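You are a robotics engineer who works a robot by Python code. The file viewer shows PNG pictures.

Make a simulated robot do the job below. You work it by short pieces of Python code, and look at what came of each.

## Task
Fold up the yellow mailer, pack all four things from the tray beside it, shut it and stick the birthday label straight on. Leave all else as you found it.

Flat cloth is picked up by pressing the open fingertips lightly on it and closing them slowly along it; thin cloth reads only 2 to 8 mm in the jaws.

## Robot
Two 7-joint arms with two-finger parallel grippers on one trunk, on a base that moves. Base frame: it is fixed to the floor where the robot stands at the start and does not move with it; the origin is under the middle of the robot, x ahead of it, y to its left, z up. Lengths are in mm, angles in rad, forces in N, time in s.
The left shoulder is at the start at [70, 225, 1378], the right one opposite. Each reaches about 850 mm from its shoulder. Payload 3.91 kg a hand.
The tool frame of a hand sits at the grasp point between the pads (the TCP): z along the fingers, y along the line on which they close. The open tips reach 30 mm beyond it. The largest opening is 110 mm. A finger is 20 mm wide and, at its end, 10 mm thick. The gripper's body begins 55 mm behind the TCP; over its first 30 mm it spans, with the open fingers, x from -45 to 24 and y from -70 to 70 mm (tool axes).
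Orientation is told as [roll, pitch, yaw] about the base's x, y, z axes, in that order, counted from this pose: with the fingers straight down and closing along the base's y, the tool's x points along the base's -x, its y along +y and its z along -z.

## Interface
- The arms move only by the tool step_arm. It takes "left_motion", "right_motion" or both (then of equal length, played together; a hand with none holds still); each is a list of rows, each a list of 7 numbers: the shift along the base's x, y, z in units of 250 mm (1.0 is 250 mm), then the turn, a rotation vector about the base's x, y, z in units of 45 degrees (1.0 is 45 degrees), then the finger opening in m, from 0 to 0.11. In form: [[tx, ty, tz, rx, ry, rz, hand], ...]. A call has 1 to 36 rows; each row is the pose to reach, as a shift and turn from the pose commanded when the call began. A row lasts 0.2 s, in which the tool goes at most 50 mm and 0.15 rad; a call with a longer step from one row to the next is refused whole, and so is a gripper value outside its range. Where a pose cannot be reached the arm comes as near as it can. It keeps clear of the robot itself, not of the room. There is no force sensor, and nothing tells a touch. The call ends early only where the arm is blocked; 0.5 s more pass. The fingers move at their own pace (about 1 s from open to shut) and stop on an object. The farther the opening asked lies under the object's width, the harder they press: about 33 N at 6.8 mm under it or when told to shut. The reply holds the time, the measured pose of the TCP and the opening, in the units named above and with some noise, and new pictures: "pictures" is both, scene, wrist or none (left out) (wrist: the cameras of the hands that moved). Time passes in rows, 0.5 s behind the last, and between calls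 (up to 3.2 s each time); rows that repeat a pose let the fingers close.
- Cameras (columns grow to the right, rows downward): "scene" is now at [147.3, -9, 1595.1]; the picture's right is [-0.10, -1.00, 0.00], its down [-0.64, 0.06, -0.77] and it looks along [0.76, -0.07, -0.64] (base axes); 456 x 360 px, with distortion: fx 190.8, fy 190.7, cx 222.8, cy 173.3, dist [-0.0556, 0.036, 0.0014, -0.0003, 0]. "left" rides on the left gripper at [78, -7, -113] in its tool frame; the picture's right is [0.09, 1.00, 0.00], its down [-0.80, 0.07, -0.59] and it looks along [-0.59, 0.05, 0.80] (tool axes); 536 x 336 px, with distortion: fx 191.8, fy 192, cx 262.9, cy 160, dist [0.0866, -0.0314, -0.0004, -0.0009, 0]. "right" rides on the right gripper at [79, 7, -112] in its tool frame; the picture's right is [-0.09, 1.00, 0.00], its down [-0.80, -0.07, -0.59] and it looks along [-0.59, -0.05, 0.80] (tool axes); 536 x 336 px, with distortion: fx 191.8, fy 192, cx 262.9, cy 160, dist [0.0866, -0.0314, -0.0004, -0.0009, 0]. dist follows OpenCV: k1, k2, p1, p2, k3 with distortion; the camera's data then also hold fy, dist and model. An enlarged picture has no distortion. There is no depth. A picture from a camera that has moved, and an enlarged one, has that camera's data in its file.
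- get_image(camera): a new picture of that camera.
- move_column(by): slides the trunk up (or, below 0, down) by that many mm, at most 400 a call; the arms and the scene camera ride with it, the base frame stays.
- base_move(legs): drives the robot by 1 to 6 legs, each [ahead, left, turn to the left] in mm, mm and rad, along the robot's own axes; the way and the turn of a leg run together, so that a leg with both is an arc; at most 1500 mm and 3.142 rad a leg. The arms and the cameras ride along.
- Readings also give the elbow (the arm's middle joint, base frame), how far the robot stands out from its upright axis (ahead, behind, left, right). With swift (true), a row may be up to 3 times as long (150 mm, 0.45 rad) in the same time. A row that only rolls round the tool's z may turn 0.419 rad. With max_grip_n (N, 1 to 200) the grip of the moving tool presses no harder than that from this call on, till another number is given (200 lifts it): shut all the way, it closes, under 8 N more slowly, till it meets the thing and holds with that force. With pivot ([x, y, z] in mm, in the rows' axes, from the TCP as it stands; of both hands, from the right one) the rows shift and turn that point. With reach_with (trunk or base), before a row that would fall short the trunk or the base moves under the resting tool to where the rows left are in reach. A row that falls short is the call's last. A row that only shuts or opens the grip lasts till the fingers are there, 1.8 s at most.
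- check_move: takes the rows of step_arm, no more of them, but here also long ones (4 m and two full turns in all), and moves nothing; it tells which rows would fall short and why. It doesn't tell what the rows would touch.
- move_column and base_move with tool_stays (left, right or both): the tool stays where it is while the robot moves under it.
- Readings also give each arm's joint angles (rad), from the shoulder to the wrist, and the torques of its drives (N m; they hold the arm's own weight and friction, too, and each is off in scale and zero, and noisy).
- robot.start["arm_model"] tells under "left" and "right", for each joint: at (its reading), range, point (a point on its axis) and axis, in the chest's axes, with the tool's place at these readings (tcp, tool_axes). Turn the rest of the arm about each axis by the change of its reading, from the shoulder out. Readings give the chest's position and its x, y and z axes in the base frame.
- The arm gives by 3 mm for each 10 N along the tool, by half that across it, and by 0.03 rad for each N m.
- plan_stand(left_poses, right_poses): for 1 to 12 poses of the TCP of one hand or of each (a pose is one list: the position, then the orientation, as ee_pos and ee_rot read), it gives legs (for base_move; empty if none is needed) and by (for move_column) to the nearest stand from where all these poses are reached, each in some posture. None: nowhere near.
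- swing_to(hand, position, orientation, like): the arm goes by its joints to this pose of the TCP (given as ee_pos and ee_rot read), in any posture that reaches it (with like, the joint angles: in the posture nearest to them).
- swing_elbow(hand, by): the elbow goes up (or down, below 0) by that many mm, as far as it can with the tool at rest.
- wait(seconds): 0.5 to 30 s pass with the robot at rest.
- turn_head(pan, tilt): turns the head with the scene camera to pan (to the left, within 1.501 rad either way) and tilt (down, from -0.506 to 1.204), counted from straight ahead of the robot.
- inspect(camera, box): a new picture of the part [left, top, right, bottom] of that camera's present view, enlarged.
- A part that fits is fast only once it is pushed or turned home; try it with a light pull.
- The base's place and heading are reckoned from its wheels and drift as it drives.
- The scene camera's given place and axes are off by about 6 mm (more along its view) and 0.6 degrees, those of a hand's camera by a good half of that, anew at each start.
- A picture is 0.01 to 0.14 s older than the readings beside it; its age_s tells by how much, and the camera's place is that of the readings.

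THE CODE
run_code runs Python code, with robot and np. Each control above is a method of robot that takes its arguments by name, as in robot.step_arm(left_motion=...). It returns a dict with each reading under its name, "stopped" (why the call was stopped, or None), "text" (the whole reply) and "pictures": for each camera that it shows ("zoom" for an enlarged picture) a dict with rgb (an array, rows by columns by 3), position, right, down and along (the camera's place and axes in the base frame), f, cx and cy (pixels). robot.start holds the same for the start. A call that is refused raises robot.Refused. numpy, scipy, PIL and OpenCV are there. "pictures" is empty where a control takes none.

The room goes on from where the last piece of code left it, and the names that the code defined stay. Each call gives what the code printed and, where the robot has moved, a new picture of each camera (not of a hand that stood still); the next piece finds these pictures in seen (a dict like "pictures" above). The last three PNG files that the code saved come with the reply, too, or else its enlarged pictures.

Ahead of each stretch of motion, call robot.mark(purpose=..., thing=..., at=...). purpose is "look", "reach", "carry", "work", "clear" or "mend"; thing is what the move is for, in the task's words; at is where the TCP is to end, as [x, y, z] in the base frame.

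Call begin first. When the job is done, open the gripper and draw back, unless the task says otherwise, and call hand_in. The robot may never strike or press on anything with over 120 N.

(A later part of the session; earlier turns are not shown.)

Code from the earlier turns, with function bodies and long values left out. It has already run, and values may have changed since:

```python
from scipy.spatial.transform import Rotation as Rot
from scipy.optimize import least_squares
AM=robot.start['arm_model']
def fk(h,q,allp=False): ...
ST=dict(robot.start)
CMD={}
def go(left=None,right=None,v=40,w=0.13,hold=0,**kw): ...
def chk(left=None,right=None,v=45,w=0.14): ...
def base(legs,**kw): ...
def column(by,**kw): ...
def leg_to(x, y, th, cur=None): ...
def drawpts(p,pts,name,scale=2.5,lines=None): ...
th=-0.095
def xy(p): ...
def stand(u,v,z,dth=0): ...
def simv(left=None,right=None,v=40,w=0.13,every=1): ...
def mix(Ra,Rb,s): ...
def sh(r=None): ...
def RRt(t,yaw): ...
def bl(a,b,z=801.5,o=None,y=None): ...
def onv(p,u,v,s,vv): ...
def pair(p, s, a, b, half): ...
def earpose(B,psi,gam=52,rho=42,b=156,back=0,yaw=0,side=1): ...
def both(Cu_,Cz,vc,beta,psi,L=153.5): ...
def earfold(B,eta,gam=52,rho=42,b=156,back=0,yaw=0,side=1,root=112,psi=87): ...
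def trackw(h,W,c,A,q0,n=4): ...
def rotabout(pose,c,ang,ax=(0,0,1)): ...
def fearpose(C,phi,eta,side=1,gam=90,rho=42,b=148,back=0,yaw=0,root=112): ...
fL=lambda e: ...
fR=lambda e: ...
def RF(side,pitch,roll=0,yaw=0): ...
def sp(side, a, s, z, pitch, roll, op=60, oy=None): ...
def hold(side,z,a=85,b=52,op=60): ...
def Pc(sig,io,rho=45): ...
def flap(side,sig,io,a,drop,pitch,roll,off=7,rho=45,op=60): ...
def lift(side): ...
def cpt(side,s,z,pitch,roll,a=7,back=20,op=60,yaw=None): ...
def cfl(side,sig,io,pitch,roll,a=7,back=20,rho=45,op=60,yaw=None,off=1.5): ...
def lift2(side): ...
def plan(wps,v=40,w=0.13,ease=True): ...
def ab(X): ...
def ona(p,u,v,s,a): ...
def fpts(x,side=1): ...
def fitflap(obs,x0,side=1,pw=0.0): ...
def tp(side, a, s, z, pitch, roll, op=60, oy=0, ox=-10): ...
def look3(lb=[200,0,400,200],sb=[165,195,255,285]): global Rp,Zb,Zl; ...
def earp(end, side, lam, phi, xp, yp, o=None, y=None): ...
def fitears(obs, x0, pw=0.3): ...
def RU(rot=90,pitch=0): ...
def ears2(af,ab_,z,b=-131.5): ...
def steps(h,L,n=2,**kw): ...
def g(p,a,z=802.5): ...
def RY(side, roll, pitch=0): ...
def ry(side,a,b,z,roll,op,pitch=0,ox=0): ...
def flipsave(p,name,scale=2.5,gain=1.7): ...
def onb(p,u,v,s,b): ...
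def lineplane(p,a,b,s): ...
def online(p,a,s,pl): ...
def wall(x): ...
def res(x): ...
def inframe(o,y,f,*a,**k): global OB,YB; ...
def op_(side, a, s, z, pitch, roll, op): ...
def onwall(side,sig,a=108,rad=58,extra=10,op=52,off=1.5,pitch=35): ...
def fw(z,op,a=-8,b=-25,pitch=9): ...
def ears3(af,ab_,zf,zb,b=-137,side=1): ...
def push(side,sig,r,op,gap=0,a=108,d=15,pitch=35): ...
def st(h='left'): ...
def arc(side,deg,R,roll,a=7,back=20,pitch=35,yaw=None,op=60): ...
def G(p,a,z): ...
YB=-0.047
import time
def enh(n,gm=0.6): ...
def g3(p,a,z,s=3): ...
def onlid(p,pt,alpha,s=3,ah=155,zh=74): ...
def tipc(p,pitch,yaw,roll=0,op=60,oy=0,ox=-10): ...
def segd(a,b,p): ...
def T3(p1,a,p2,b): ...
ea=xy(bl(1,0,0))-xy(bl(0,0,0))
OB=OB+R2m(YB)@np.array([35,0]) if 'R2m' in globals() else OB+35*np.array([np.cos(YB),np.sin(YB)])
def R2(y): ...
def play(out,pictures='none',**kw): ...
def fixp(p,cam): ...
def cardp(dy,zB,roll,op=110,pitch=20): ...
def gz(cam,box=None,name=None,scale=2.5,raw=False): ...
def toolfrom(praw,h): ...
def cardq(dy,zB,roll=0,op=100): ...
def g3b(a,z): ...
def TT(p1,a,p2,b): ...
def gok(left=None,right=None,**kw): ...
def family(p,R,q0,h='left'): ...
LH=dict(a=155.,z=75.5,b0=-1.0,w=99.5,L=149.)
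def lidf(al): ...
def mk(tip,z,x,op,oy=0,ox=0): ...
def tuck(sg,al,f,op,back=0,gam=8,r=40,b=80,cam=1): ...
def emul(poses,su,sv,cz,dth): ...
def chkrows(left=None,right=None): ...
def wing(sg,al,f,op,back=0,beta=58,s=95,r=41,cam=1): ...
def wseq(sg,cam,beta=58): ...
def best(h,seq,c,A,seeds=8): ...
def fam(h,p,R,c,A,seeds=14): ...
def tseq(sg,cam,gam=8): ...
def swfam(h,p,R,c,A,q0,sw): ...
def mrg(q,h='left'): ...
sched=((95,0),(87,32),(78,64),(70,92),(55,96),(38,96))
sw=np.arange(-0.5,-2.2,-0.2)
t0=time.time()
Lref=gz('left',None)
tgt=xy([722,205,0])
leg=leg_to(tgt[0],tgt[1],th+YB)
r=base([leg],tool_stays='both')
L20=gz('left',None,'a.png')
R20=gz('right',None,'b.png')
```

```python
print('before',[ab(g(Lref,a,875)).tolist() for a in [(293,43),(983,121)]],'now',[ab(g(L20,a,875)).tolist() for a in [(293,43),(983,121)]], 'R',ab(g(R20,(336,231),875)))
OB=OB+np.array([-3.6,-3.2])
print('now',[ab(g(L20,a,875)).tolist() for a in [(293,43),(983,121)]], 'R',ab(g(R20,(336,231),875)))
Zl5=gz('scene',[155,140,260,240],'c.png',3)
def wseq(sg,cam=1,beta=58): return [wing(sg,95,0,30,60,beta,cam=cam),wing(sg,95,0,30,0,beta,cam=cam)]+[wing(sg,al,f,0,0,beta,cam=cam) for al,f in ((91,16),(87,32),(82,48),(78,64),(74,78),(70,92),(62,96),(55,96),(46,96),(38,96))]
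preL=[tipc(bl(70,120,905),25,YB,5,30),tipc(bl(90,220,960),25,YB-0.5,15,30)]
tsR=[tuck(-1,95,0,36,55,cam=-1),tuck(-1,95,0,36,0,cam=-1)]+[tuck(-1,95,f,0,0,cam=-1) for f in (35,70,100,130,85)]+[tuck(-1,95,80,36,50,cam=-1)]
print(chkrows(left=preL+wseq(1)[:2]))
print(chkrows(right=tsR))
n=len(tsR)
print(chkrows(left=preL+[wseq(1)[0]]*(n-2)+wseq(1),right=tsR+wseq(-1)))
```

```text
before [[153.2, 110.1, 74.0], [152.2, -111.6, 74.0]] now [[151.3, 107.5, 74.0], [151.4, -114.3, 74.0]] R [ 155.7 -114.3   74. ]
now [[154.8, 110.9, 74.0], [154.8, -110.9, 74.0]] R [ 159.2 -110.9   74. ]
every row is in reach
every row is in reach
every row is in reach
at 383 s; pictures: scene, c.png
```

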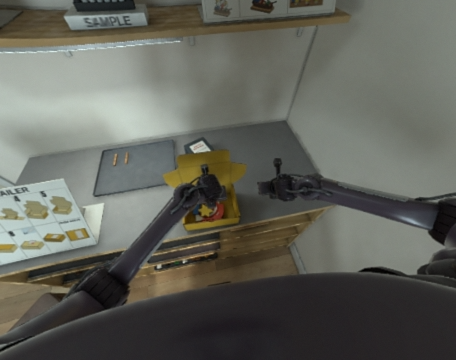

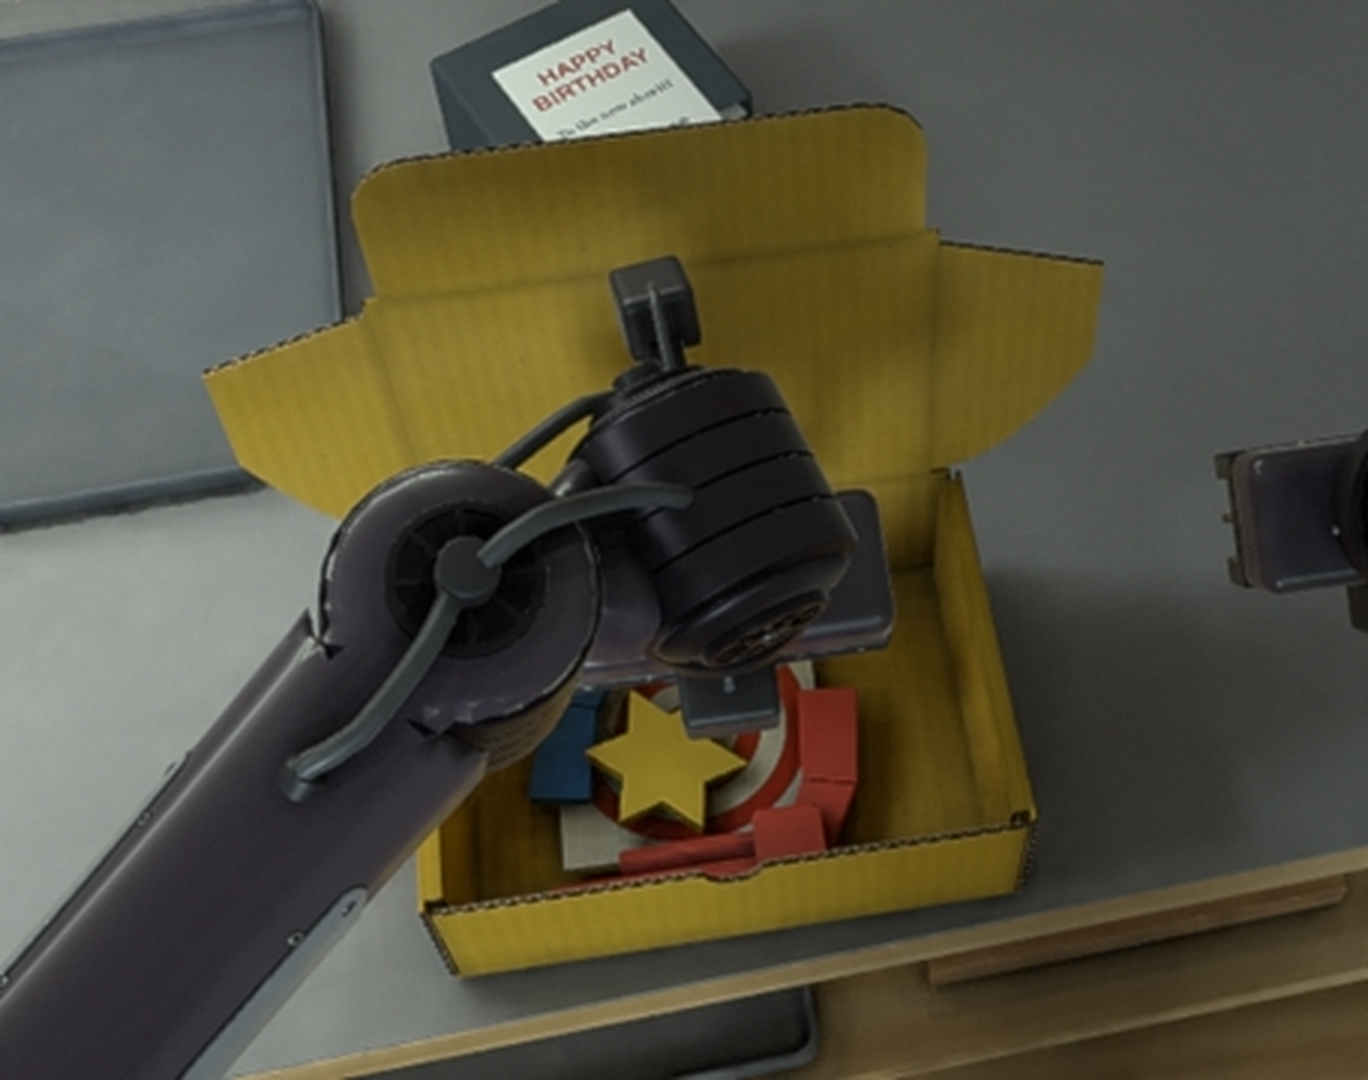

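```python
def boxpts(x,y,z,n=(3,5,3)): return np.array([[a,b,c] for a in np.linspace(*x,n[0]) for b in np.linspace(*y,n[1]) for c in np.linspace(*z,n[2])])
def handpts(op):
    o=op*500
    return {'fing':np.vstack([boxpts((-10,10),(s*o,s*(o+10)),(2,30),(2,2,3)) for s in (1,-1)]+[boxpts((-10,10),(s*o,s*(o+17)),(-55,2),(2,2,5)) for s in (1,-1)]),
     'body':np.vstack([boxpts((-26,24),(-63,63),(-115,-55),(4,9,4)),boxpts((-46,-24),(-17,17),(-95,-60),(2,3,2)),boxpts((-42,42),(-42,42),(-230,-115),(4,4,6))]),
     'cam':np.vstack([boxpts((75,110),(-20,20),(-150,-108),(3,3,3)),boxpts((24,80),(-8,8),(-145,-125),(4,2,2))])}
def panelpts(al,fw,ft):
    H0,es,en,eb=lidf(al); out={}
    out['lid']=np.array([H0+s*es+b*eb for s in np.linspace(0,149,26) for b in np.linspace(-100,100,35)])
    t=np.radians(ft); et=es*np.cos(t)+en*np.sin(t)
    out['tuck']=np.array([H0+149*es+r*et+b*eb for r in np.linspace(0,67,13) for b in np.linspace(-97,97,35) if not(r>52 and abs(b)>88)])
    t=np.radians(fw); W=[]
    for sg in (1,-1):
        er=sg*eb*np.cos(t)+en*np.sin(t)
        for r in np.linspace(0,65,12):
            for s in np.linspace(np.interp(r,[0,13,29,44,65],[2,5,14,29,63]),141-r*0.34,20): W.append(H0+sg*99.5*eb+s*es+r*er)
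    out['wing']=np.array(W)
    out['wall']=np.array([xy(bl(a,b,801+z)) for z in (74,50,25) for a,b in [(a,b) for a in np.linspace(0,155,27) for b in (-111,-102,102,111)]+[(a,b) for a in (1,155) for b in np.linspace(-111,111,38)]])
    return out
from scipy.spatial import cKDTree
def clear(pose,PP):
    res={}
    for hn,Hp in handpts(pose[2]).items():
        X=pose[0]+Hp@pose[1].T
        d={k:cKDTree(v).query(X)[0].min() for k,v in PP.items()}; k=min(d,key=d.get); res[hn]='%s %.0f'%(k,d[k])
    return res
PP=panelpts(95,0,0)
pR0=tuple(CMD['right']); tR=tuck(-1,95,0,36,55,cam=-1)
midR=(xy(bl(150,-250,1060))-mix(pR0[1],tR[1],0.65)@np.array([0,0,30.]),mix(pR0[1],tR[1],0.65),0.036)
WLp=preL+[wing(1,95,0,36,60)]; WRp=[(xy(bl(125,-255,985))-mix(pR0[1],tR[1],0.33)@np.array([0,0,30.]),mix(pR0[1],tR[1],0.33),0.036),midR,tR]
out=plan({'left':WLp,'right':WRp},42,0.14)
for h in out:
    for i,p in enumerate(out[h]):
        if i%2==0 or i==len(out[h])-1: print(h,i,clear(p,PP))
simv(left=WLp,right=WRp,v=42,w=0.14,every=6); chk(left=WLp,right=WRp,v=42,w=0.14)
```

```text
left 0 {'fing': 'wall 68', 'body': 'lid 92', 'cam': 'tuck 35'}
left 2 {'fing': 'wall 33', 'body': 'wing 95', 'cam': 'tuck 42'}
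left 4 {'fing': 'wall 28', 'body': 'wall 96', 'cam': 'tuck 49'}
left 6 {'fing': 'wall 42', 'body': 'wing 94', 'cam': 'tuck 62'}
left 8 {'fing': 'wing 61', 'body': 'wing 92', 'cam': 'tuck 88'}
left 10 {'fing': 'wing 67', 'body': 'wing 105', 'cam': 'tuck 121'}
left 12 {'fing': 'wing 65', 'body': 'wing 112', 'cam': 'tuck 132'}
left 14 {'fing': 'wing 44', 'body': 'wing 105', 'cam': 'tuck 123'}
left 16 {'fing': 'wing 24', 'body': 'wing 104', 'cam': 'tuck 120'}
left 18 {'fing': 'wing 27', 'body': 'tuck 109', 'cam': 'tuck 122'}
left 19 {'fing': 'wing 33', 'body': 'tuck 105', 'cam': 'tuck 124'}
right 0 {'fing': 'wing 66', 'body': 'wing 76', 'cam': 'wing 122'}
right 2 {'fing': 'wing 66', 'body': 'wing 78', 'cam': 'wing 149'}
right 4 {'fing': 'wing 71', 'body': 'wing 102', 'cam': 'wing 182'}
right 6 {'fing': 'wing 71', 'body': 'wing 128', 'cam': 'wing 210'}
right 8 {'fing': 'wing 78', 'body': 'wing 154', 'cam': 'wing 230'}
right 10 {'fing': 'wing 95', 'body': 'wing 179', 'cam': 'wing 246'}
right 12 {'fing': 'wing 94', 'body': 'wing 179', 'cam': 'wing 238'}
right 14 {'fing': 'wing 77', 'body': 'wing 154', 'cam': 'wing 208'}
right 16 {'fing': 'wing 67', 'body': 'wing 127', 'cam': 'wing 174'}
right 18 {'fing': 'tuck 51', 'body': 'wing 100', 'cam': 'wing 138'}
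right 19 {'fing': 'tuck 41', 'body': 'wing 87', 'cam': 'wing 119'}
l 0 [1205.4   190.81  931.05] [0.31, 0.16, -0.74, 1.49, -0.49, -1.32, -1.91] 0.0 0.000 elb [ 903.64  456.3  1124.97] w [1142.96  196.5  1110.42]
l 6 [1213.32  316.62  945.3 ] [0.11, 0.41, -0.4, 1.71, -0.77, -1.05, -1.92] 0.0 0.000 elb [ 851.44  536.04 1130.36] w [1137.35  346.7  1116.85]
l 12 [1247.38  398.34  997.45] [0.37, 0.54, -0.18, 1.43, -1.44, -0.55, -2.13] 0.0 0.000 elb [ 916.33  571.92 1170.87] w [1208.29  484.22 1162.36]
l 18 [1305.26  364.33 1040.07] [1.08, 0.56, -1.01, 0.9, -1.44, 0.07, -2.8] 0.0 0.000 elb [1039.65  560.51 1289.95] w [1315.29  465.55 1200.54]
l 19 [1314.9   358.66 1047.17] [1.21, 0.49, -1.21, 0.76, -1.44, 0.22, -2.94] 0.0 0.000 elb [1060.01  539.77 1314.94] w [1333.67  458.51 1207.71]
r 0 [1221.8   -70.28  943.22] [0.63, 0.99, -1.16, 1.7, -0.58, -0.64, -1.32] 0.0 0.000 elb [ 880.85 -270.4  1263.75] w [1126.86  -75.15 1107.75]
r 6 [1249.83  -92.45 1024.02] [0.9, 0.85, -0.93, 1.24, -1.34, -0.04, -0.82] 0.0 0.000 elb [ 941.49 -246.76 1283.08] w [1230.33 -169.71 1196.49]
r 12 [1279.54  -86.25 1079.44] [1.41, 0.54, -1.95, 0.54, -1.34, 1.23, -0.56] 0.0 0.000 elb [1034.75 -174.49 1355.37] w [1294.01 -236.98 1194.17]
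r 18 [1297.86   -6.7  1076.98] [1.22, 0.36, -1.83, 0.31, -1.18, 1.61, -0.02] 0.0 0.000 elb [1042.89 -124.66 1301.18] w [1297.57 -192.6  1116.13]
r 19 [1300.91    6.56 1076.57] [1.19, 0.33, -1.77, 0.26, -1.18, 1.63, 0.04] 0.0 0.000 elb [1042.62 -114.67 1291.71] w [1294.43 -181.47 1102.95]
20 rows: every row is in reach
at 383 s; pictures: scene
```

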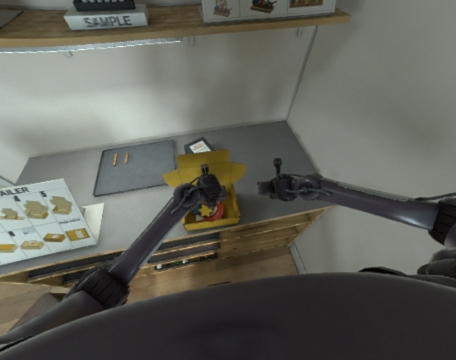

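```python
robot.mark(purpose='reach',thing='yellow mailer, tuck flap and wing',at=list(tuck(-1,95,0,36,0,cam=-1)[0]))
r=go(left=WLp,right=WRp,v=42,w=0.14); sh(r)
```

```text
l tcp [1314.7   357.72 1046.3 ] tip [1311.79  341.99 1020.92] open 35.9 err [-0.2  -0.94 -0.87] rot err [ 2.13 -0.66  2.22] elb [1052.16  549.08 1306.9 ]
   q [1.162, 0.524, -1.119, 0.838, -1.456, 0.143, -2.909] tau [17.85, 1.55, 8.05, 4.6, 0.21, 0.38, 0.11]
r tcp [1301.39    6.07 1077.  ] tip [1302.26   35.76 1072.78] open 35.5 err [ 0.48 -0.49  0.43] rot err [-1.79  3.2   4.96] elb [1040.25 -123.98 1297.4 ]
   q [1.194, 0.375, -1.724, 0.328, -1.25, 1.58, -0.024] tau [21.55, 3.04, 1.69, -1.02, 0.11, 1.2, -0.05]
t 387.8 chest [ 728.06  204.78 1404.  ] out [653.0, 265.0, 433.0, 405.0]
at 388 s; pictures: scene, right, left
```

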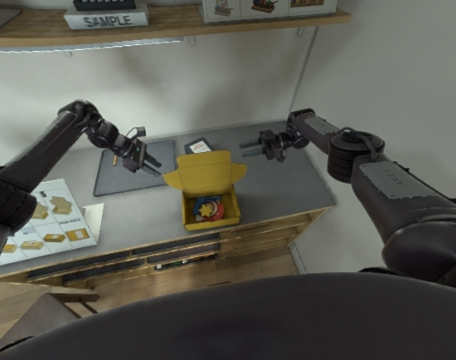

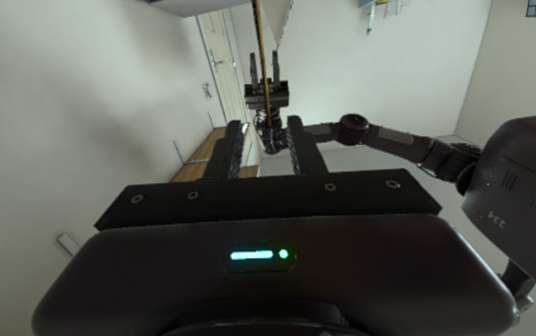

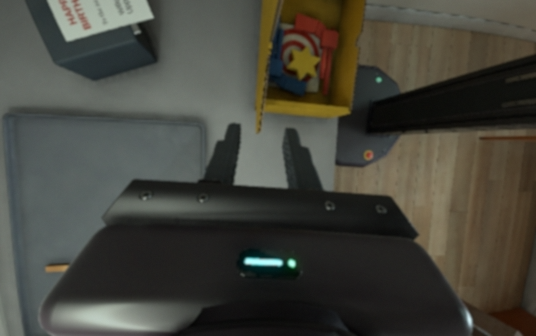

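```python
L21=gz('left',None,'a.png'); R21=gz('right',None,'b.png'); Zl6=gz('scene',[150,125,280,240],'c.png',3)
```

```text
at 388 s; pictures: a.png, b.png, c.png
```

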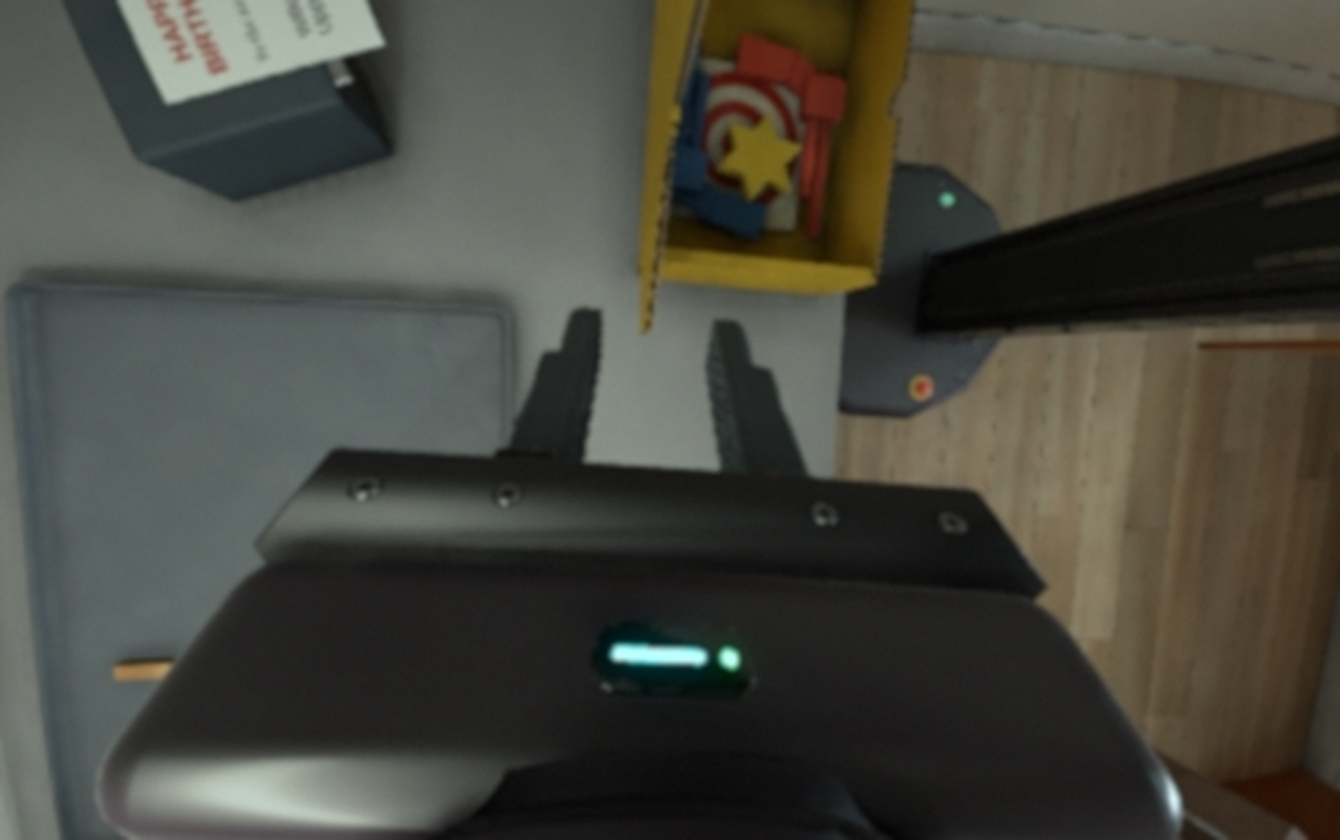

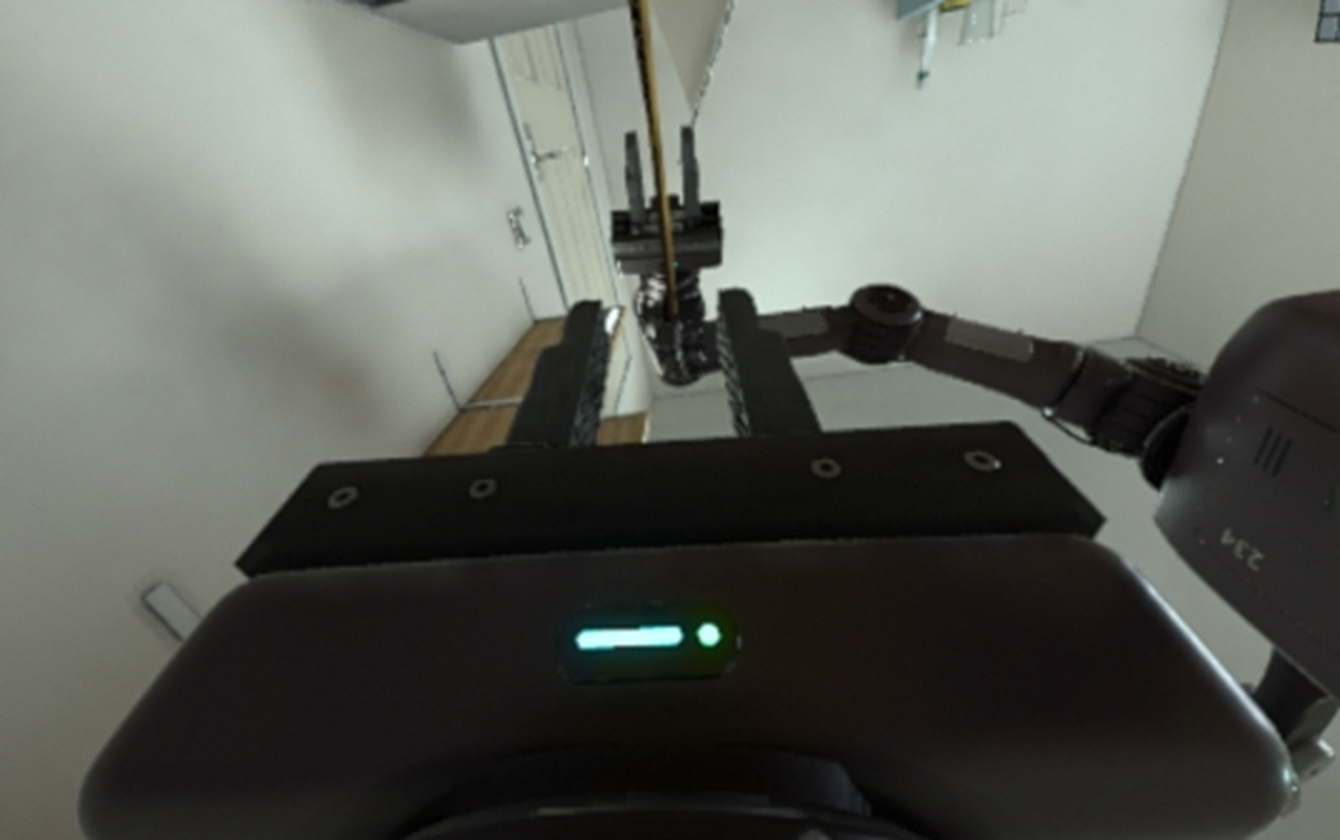

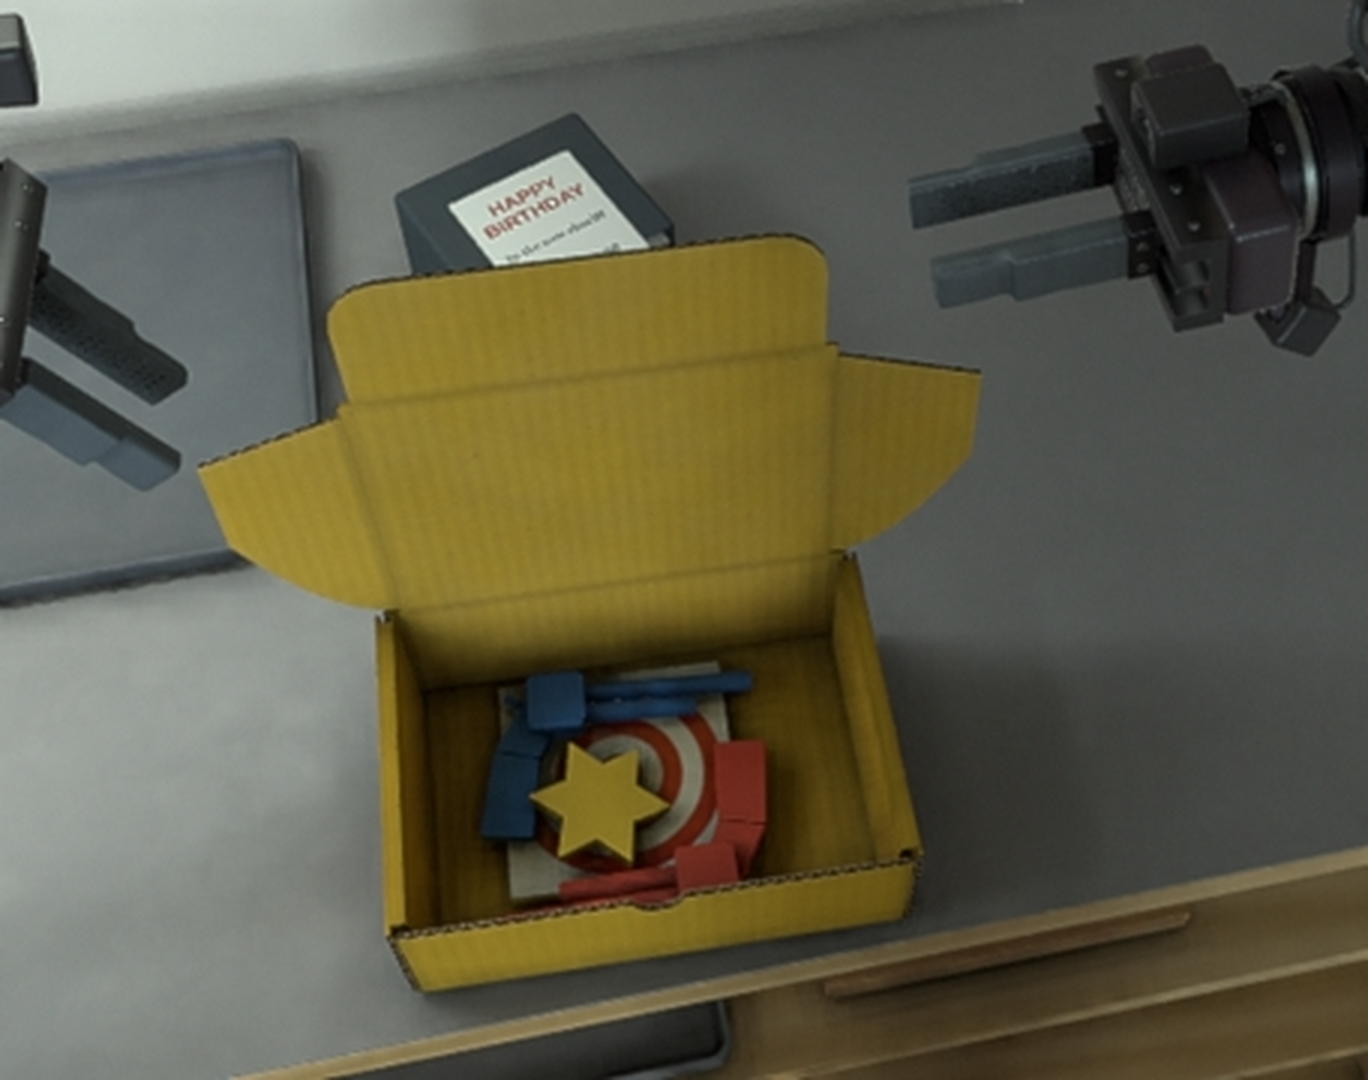

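```python
def lidlines(al,fw,ft):
    H0,es,en,eb=lidf(al); Ls=[[H0+99.5*eb,H0+99.5*eb+149*es,H0-99.5*eb+149*es,H0-99.5*eb,H0+99.5*eb]]
    t=np.radians(ft); et=es*np.cos(t)+en*np.sin(t); K=H0+149*es
    Ls.append([K+97*eb,K+97*eb+50*et,K+80*eb+66*et,K-80*eb+66*et,K-97*eb+50*et,K-97*eb])
    t=np.radians(fw)
    for sg in (1,-1):
        er=sg*eb*np.cos(t)+en*np.sin(t); Ls.append([H0+sg*99.5*eb+s*es+r*er for s,r in [(2,0),(5,13),(14,29),(29,44),(63,65),(119,65),(140,3)]])
    Ls.append([xy(bl(a,b,875)) for a,b in [(155,111),(0,111),(0,-111),(155,-111)]])
    return Ls
drawpts(L21,None,'a.png',2.5,lidlines(95,0,0)); drawpts(R21,None,'b.png',2.5,lidlines(95,0,0)); drawpts(Zl6,None,'c.png',3,lidlines(95,0,0))
```

```text
at 388 s; pictures: a.png, b.png, c.png
```

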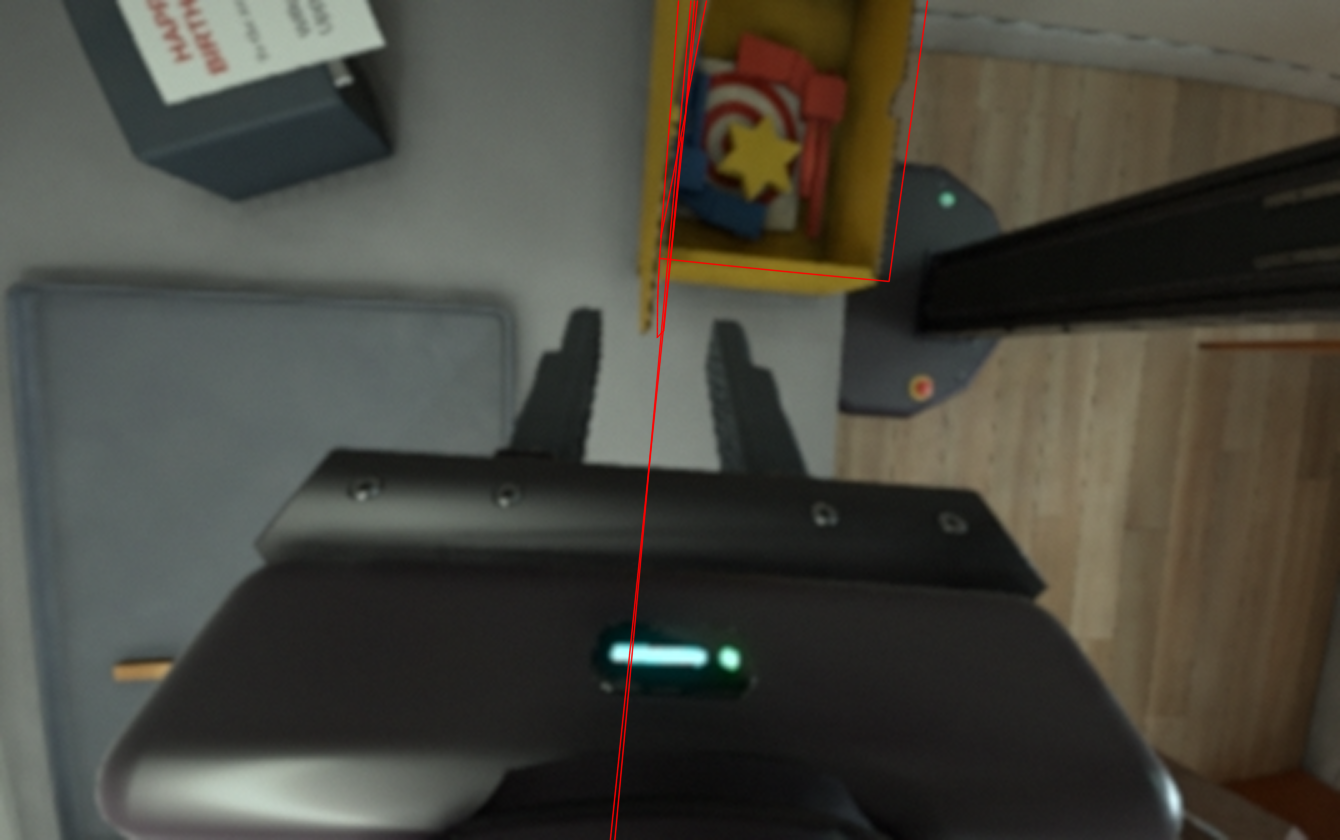

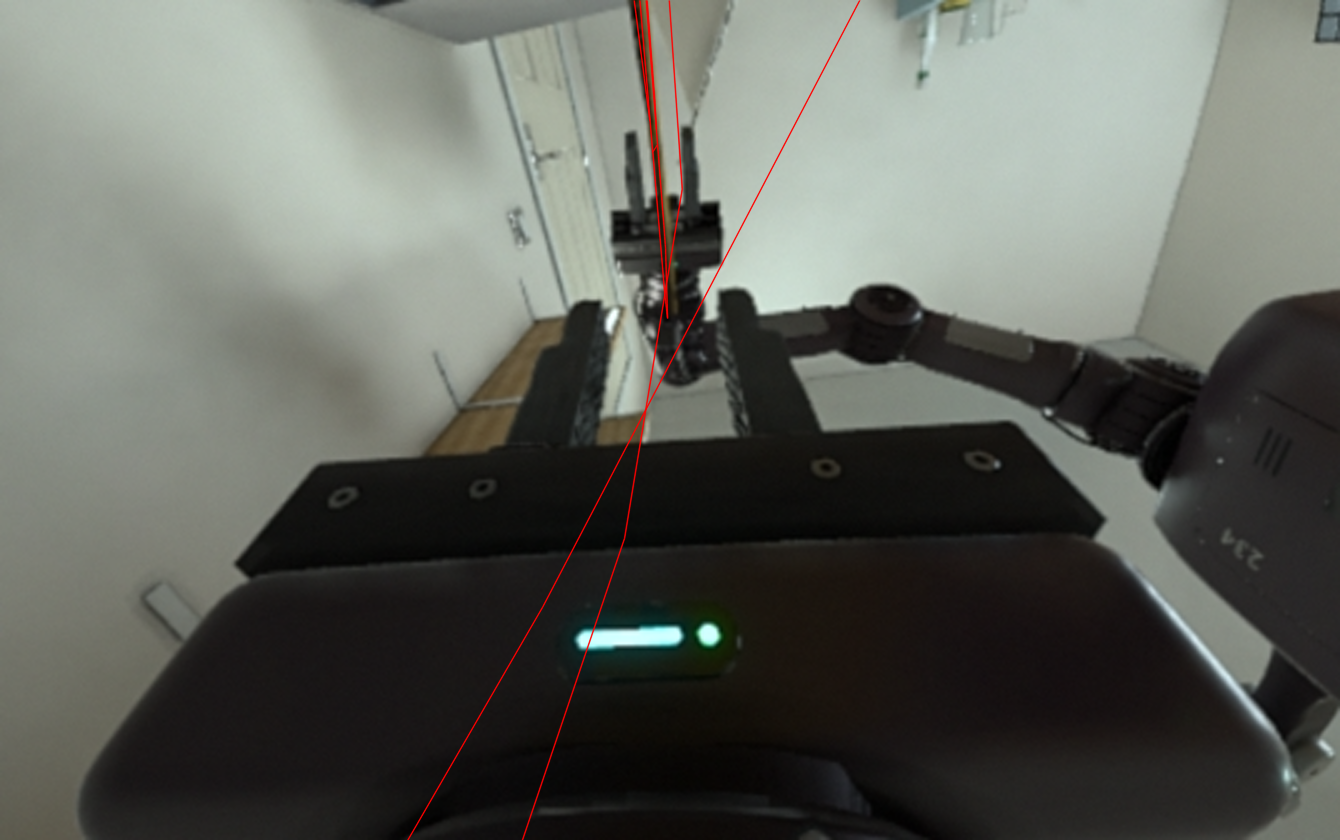

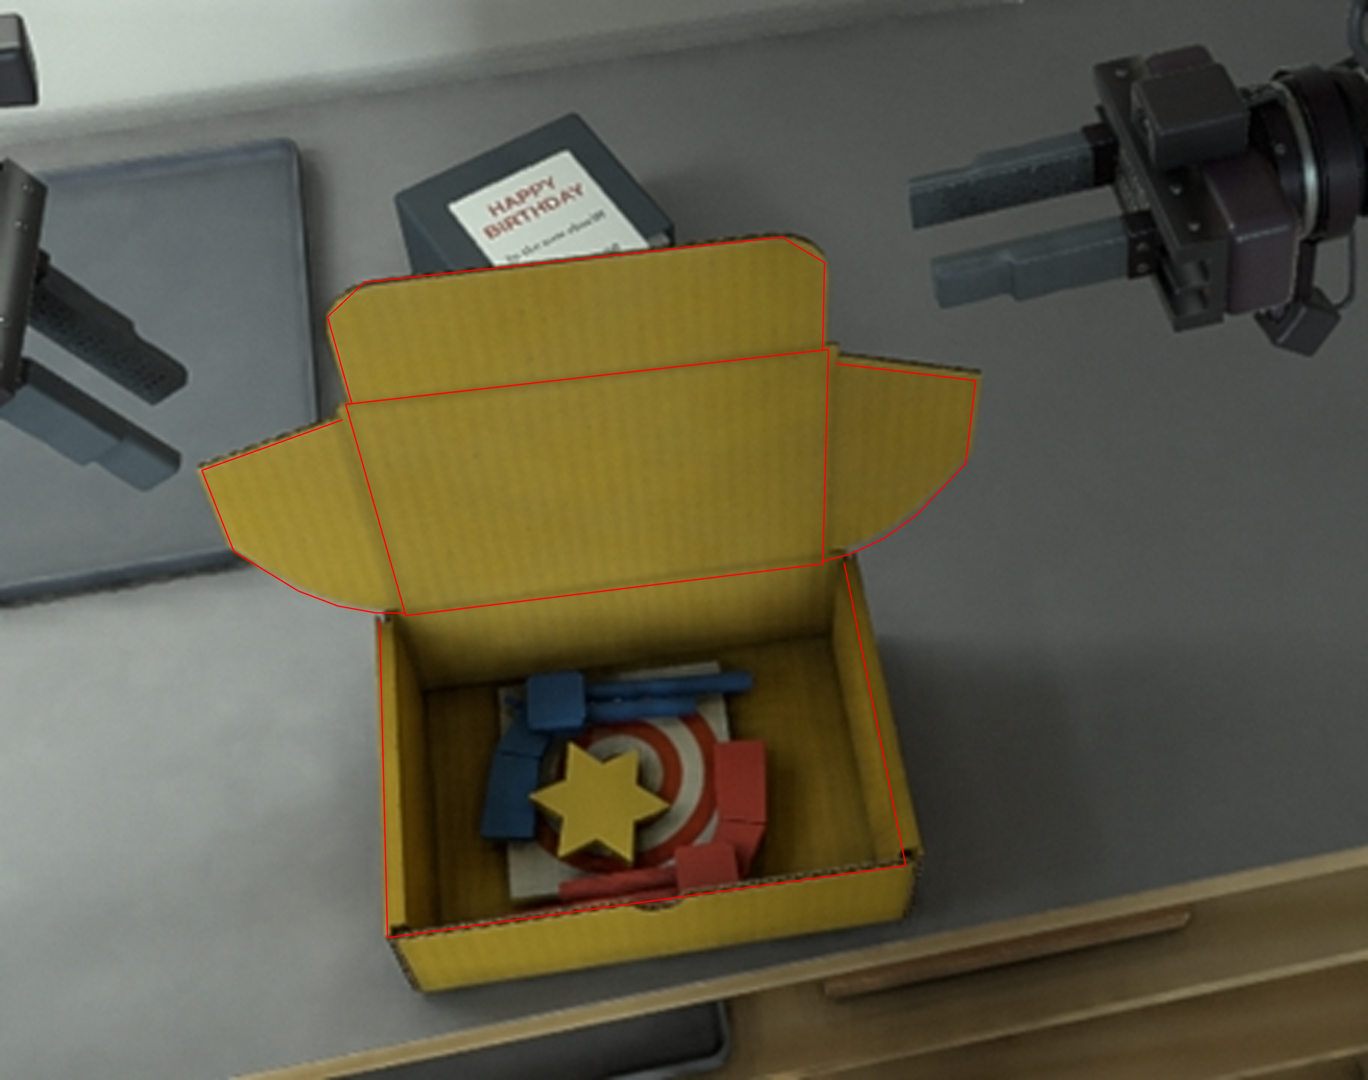

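```python
LH.update(w=102.,z=75.,b0=-0.5)
OFF={1:4.5,-1:-1.5}
def offp(sg,p): return (p[0]+OFF[sg]*ea,p[1],p[2])
def Wg(sg,*a,**k): return offp(sg,wing(sg,*a,**k))
def Tk(al,f,op,back=0): return offp(-1,tuck(-1,al,f,op,back,gam=6,r=40,b=83,cam=-1))
for f in (0,45,90,110,130,140):
    PP=panelpts(95,0,f); PPw={'wing':PP['wing'],'lid':PP['lid']}
    print(f,'R',clear(Tk(95,f,3),PPw),'L',clear(Wg(1,95,0,3),{'tuck':PP['tuck']}))
for ft in (60,70,80):
    for al,f in ((87,32),(78,64),(70,92),(55,96),(38,96)):
        PP=panelpts(al,f,ft); print(ft,al,f,clear(wing(1,al,f,3),{'tuck':PP['tuck']}),clear(wing(1,al,f,3),{'wall':PP['wall']})['fing'])
```

```text
0 R {'fing': 'lid 30', 'body': 'wing 54', 'cam': 'wing 64'} L {'fing': 'tuck 58', 'body': 'tuck 71', 'cam': 'tuck 66'}
45 R {'fing': 'lid 31', 'body': 'wing 47', 'cam': 'wing 64'} L {'fing': 'tuck 58', 'body': 'tuck 71', 'cam': 'tuck 89'}
90 R {'fing': 'lid 32', 'body': 'wing 27', 'cam': 'wing 67'} L {'fing': 'tuck 58', 'body': 'tuck 77', 'cam': 'tuck 117'}
110 R {'fing': 'lid 26', 'body': 'wing 7', 'cam': 'wing 70'} L {'fing': 'tuck 55', 'body': 'tuck 77', 'cam': 'tuck 117'}
130 R {'fing': 'wing 15', 'body': 'wing 5', 'cam': 'wing 74'} L {'fing': 'tuck 50', 'body': 'tuck 77', 'cam': 'tuck 117'}
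140 R {'fing': 'wing 9', 'body': 'wing 3', 'cam': 'wing 76'} L {'fing': 'tuck 46', 'body': 'tuck 77', 'cam': 'tuck 117'}
60 87 32 {'fing': 'tuck 54', 'body': 'tuck 48', 'cam': 'tuck 86'} wall 93
60 78 64 {'fing': 'tuck 36', 'body': 'tuck 22', 'cam': 'tuck 72'} wall 78
60 70 92 {'fing': 'tuck 21', 'body': 'tuck 7', 'cam': 'tuck 70'} wall 68
60 55 96 {'fing': 'tuck 20', 'body': 'tuck 3', 'cam': 'tuck 70'} wall 46
60 38 96 {'fing': 'tuck 20', 'body': 'tuck 3', 'cam': 'tuck 70'} wall 17
70 87 32 {'fing': 'tuck 50', 'body': 'tuck 47', 'cam': 'tuck 93'} wall 93
70 78 64 {'fing': 'tuck 29', 'body': 'tuck 19', 'cam': 'tuck 83'} wall 78
70 70 92 {'fing': 'tuck 13', 'body': 'tuck 8', 'cam': 'tuck 78'} wall 68
70 55 96 {'fing': 'tuck 12', 'body': 'tuck 8', 'cam': 'tuck 77'} wall 46
70 38 96 {'fing': 'tuck 12', 'body': 'tuck 8', 'cam': 'tuck 77'} wall 17
80 87 32 {'fing': 'tuck 47', 'body': 'tuck 49', 'cam': 'tuck 101'} wall 93
80 78 64 {'fing': 'tuck 24', 'body': 'tuck 24', 'cam': 'tuck 94'} wall 78
80 70 92 {'fing': 'tuck 4', 'body': 'tuck 16', 'cam': 'tuck 87'} wall 68
80 55 96 {'fing': 'tuck 3', 'body': 'tuck 13', 'cam': 'tuck 86'} wall 46
80 38 96 {'fing': 'tuck 3', 'body': 'tuck 13', 'cam': 'tuck 86'} wall 17
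at 388 s; pictures: none, as the robot has not moved
```

```python
def Tk(al,f,op,back=0): return offp(-1,tuck(-1,al,f,op,back,gam=6,r=40,b=84,cam=-1))
r=gok(left=[Wg(1,95,0,30,25),Wg(1,95,0,30,0)],right=[Tk(95,0,30,22),Tk(95,0,30,0)],v=25)
r=play({'left':[list(Wg(1,95,0,0))],'right':[list(Tk(95,0,0))]},max_grip_n=14); sh(r)
Zl7=gz('scene',[150,125,280,240],'c.png',3)
TF=[Tk(95,f,0) for f in (25,50,75,100,118,134)]
chk(right=TF,v=40,w=0.14)
```

```text
3 rows: every row is in reach
l tcp [1314.14  328.74  995.2 ] tip [1311.14  313.03  969.82] open 2.4 err [ 0.53 -1.15 -0.78] rot err [ 2.14 -1.52 -5.25] elb [1062.7   528.09 1300.4 ]
   q [1.18, 0.452, -1.365, 0.78, -1.267, 0.295, -2.868] tau [18.07, 0.14, 7.72, 4.15, 0.22, 0.62, 0.16]
r tcp [1300.69   56.64 1068.9 ] tip [1301.91   86.44 1065.67] open 2.4 err [-0.35 -0.81  1.5 ] rot err [-3.39  6.02 -3.52] elb [1038.48 -110.69 1280.5 ]
   q [1.126, 0.33, -1.457, 0.34, -1.333, 1.36, -0.084] tau [21.59, 1.7, 2.52, 1.57, -0.17, 1.22, -0.05]
t 392.4 chest [ 726.35  204.82 1404.3 ] out [653.0, 265.0, 406.0, 366.0]
21 rows: every row is in reach
at 392 s; pictures: scene, right, left, c.png
```

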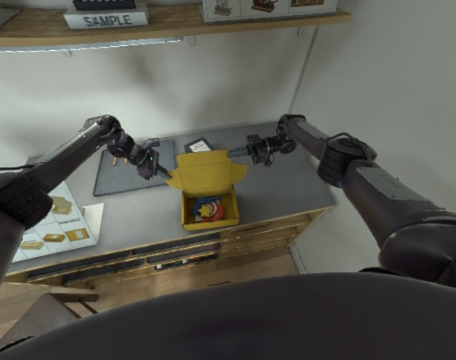

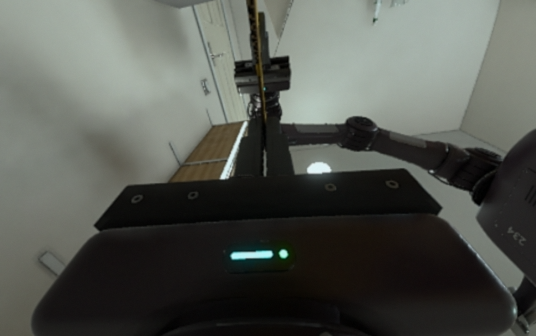

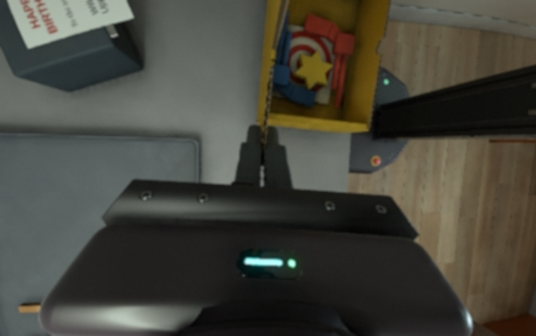

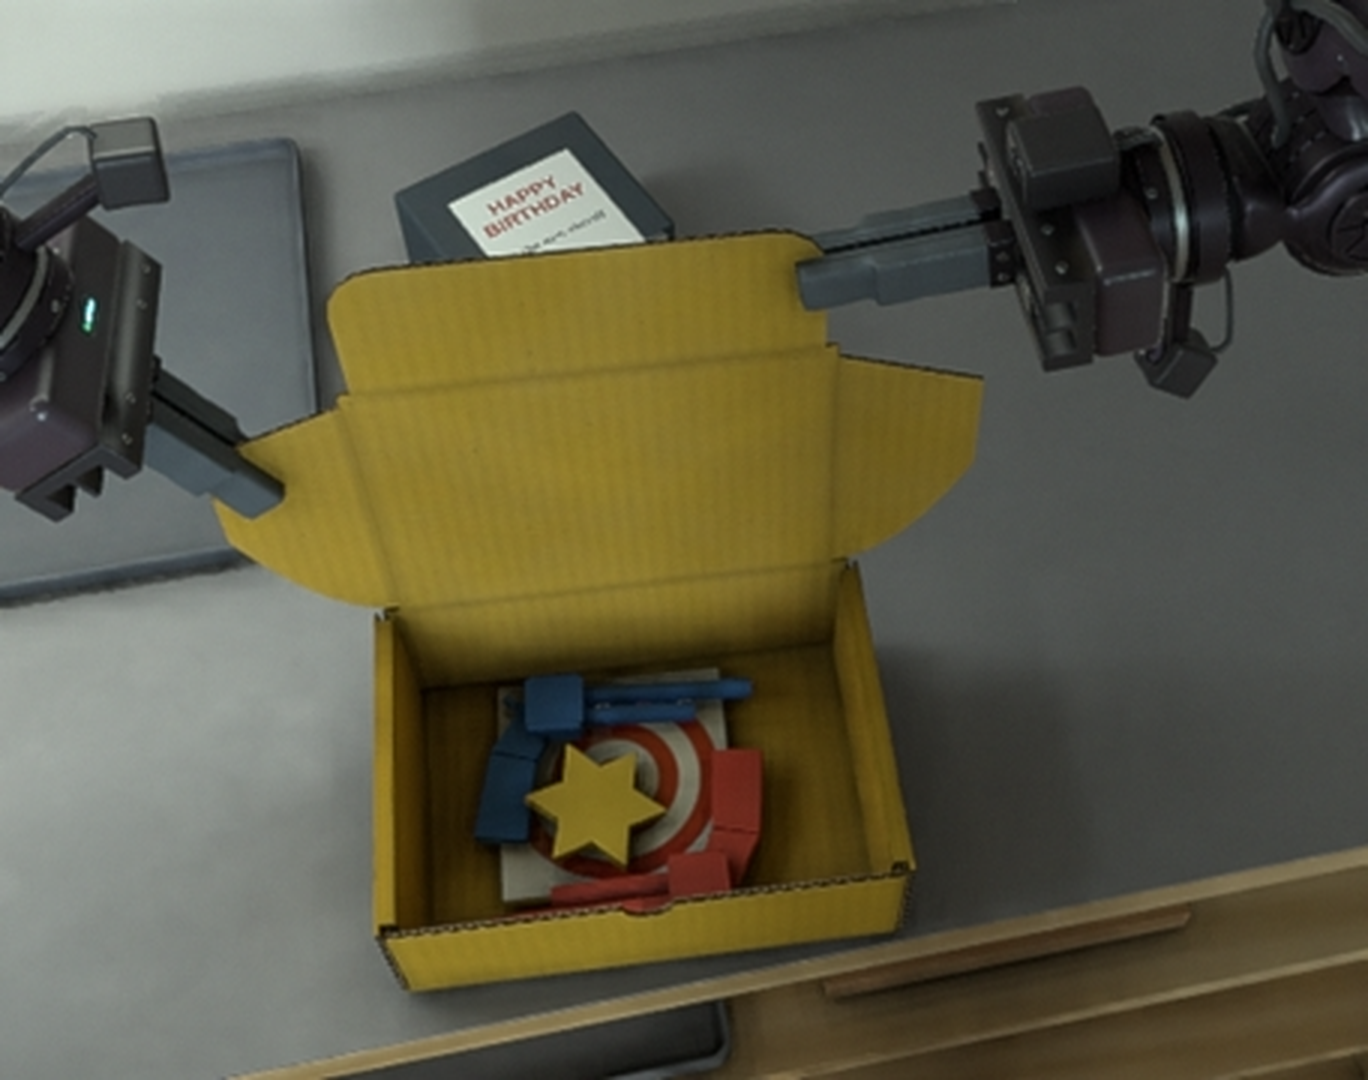

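```python
robot.mark(purpose='work',thing='yellow mailer, tuck flap',at=list(TF[-1][0]))
r=go(right=TF,v=40,w=0.14); sh(r)
Zl8=gz('scene',[150,125,280,240],'c.png',3)
```

```text
l tcp [1314.6   329.18  995.2 ] tip [1311.72  313.37  969.87] open 2.7 err [ 0.99 -0.71 -0.78] rot err [-1.85 -4.93 -3.14] elb [1061.56  528.48 1300.8 ]
   q [1.175, 0.454, -1.363, 0.78, -1.262, 0.297, -2.871] tau [17.18, 0.83, 7.47, 3.91, 0.03, 0.35, 0.19]
r tcp [1263.2    60.09  998.8 ] tip [1266.98   89.8  1000.62] open 2.7 err [-0.61  0.89  1.51] rot err [-4.29  8.14  2.32] elb [ 960.78 -175.45 1223.7 ]
   q [0.785, 0.564, -1.365, 0.782, -0.298, 1.325, -1.646] tau [18.59, 4.79, 5.75, 2.98, 1.19, 1.44, -0.25]
t 397.0 chest [ 726.83  205.07 1404.  ] out [653.0, 265.0, 407.0, 437.0]
at 397 s; pictures: scene, right, c.png
```

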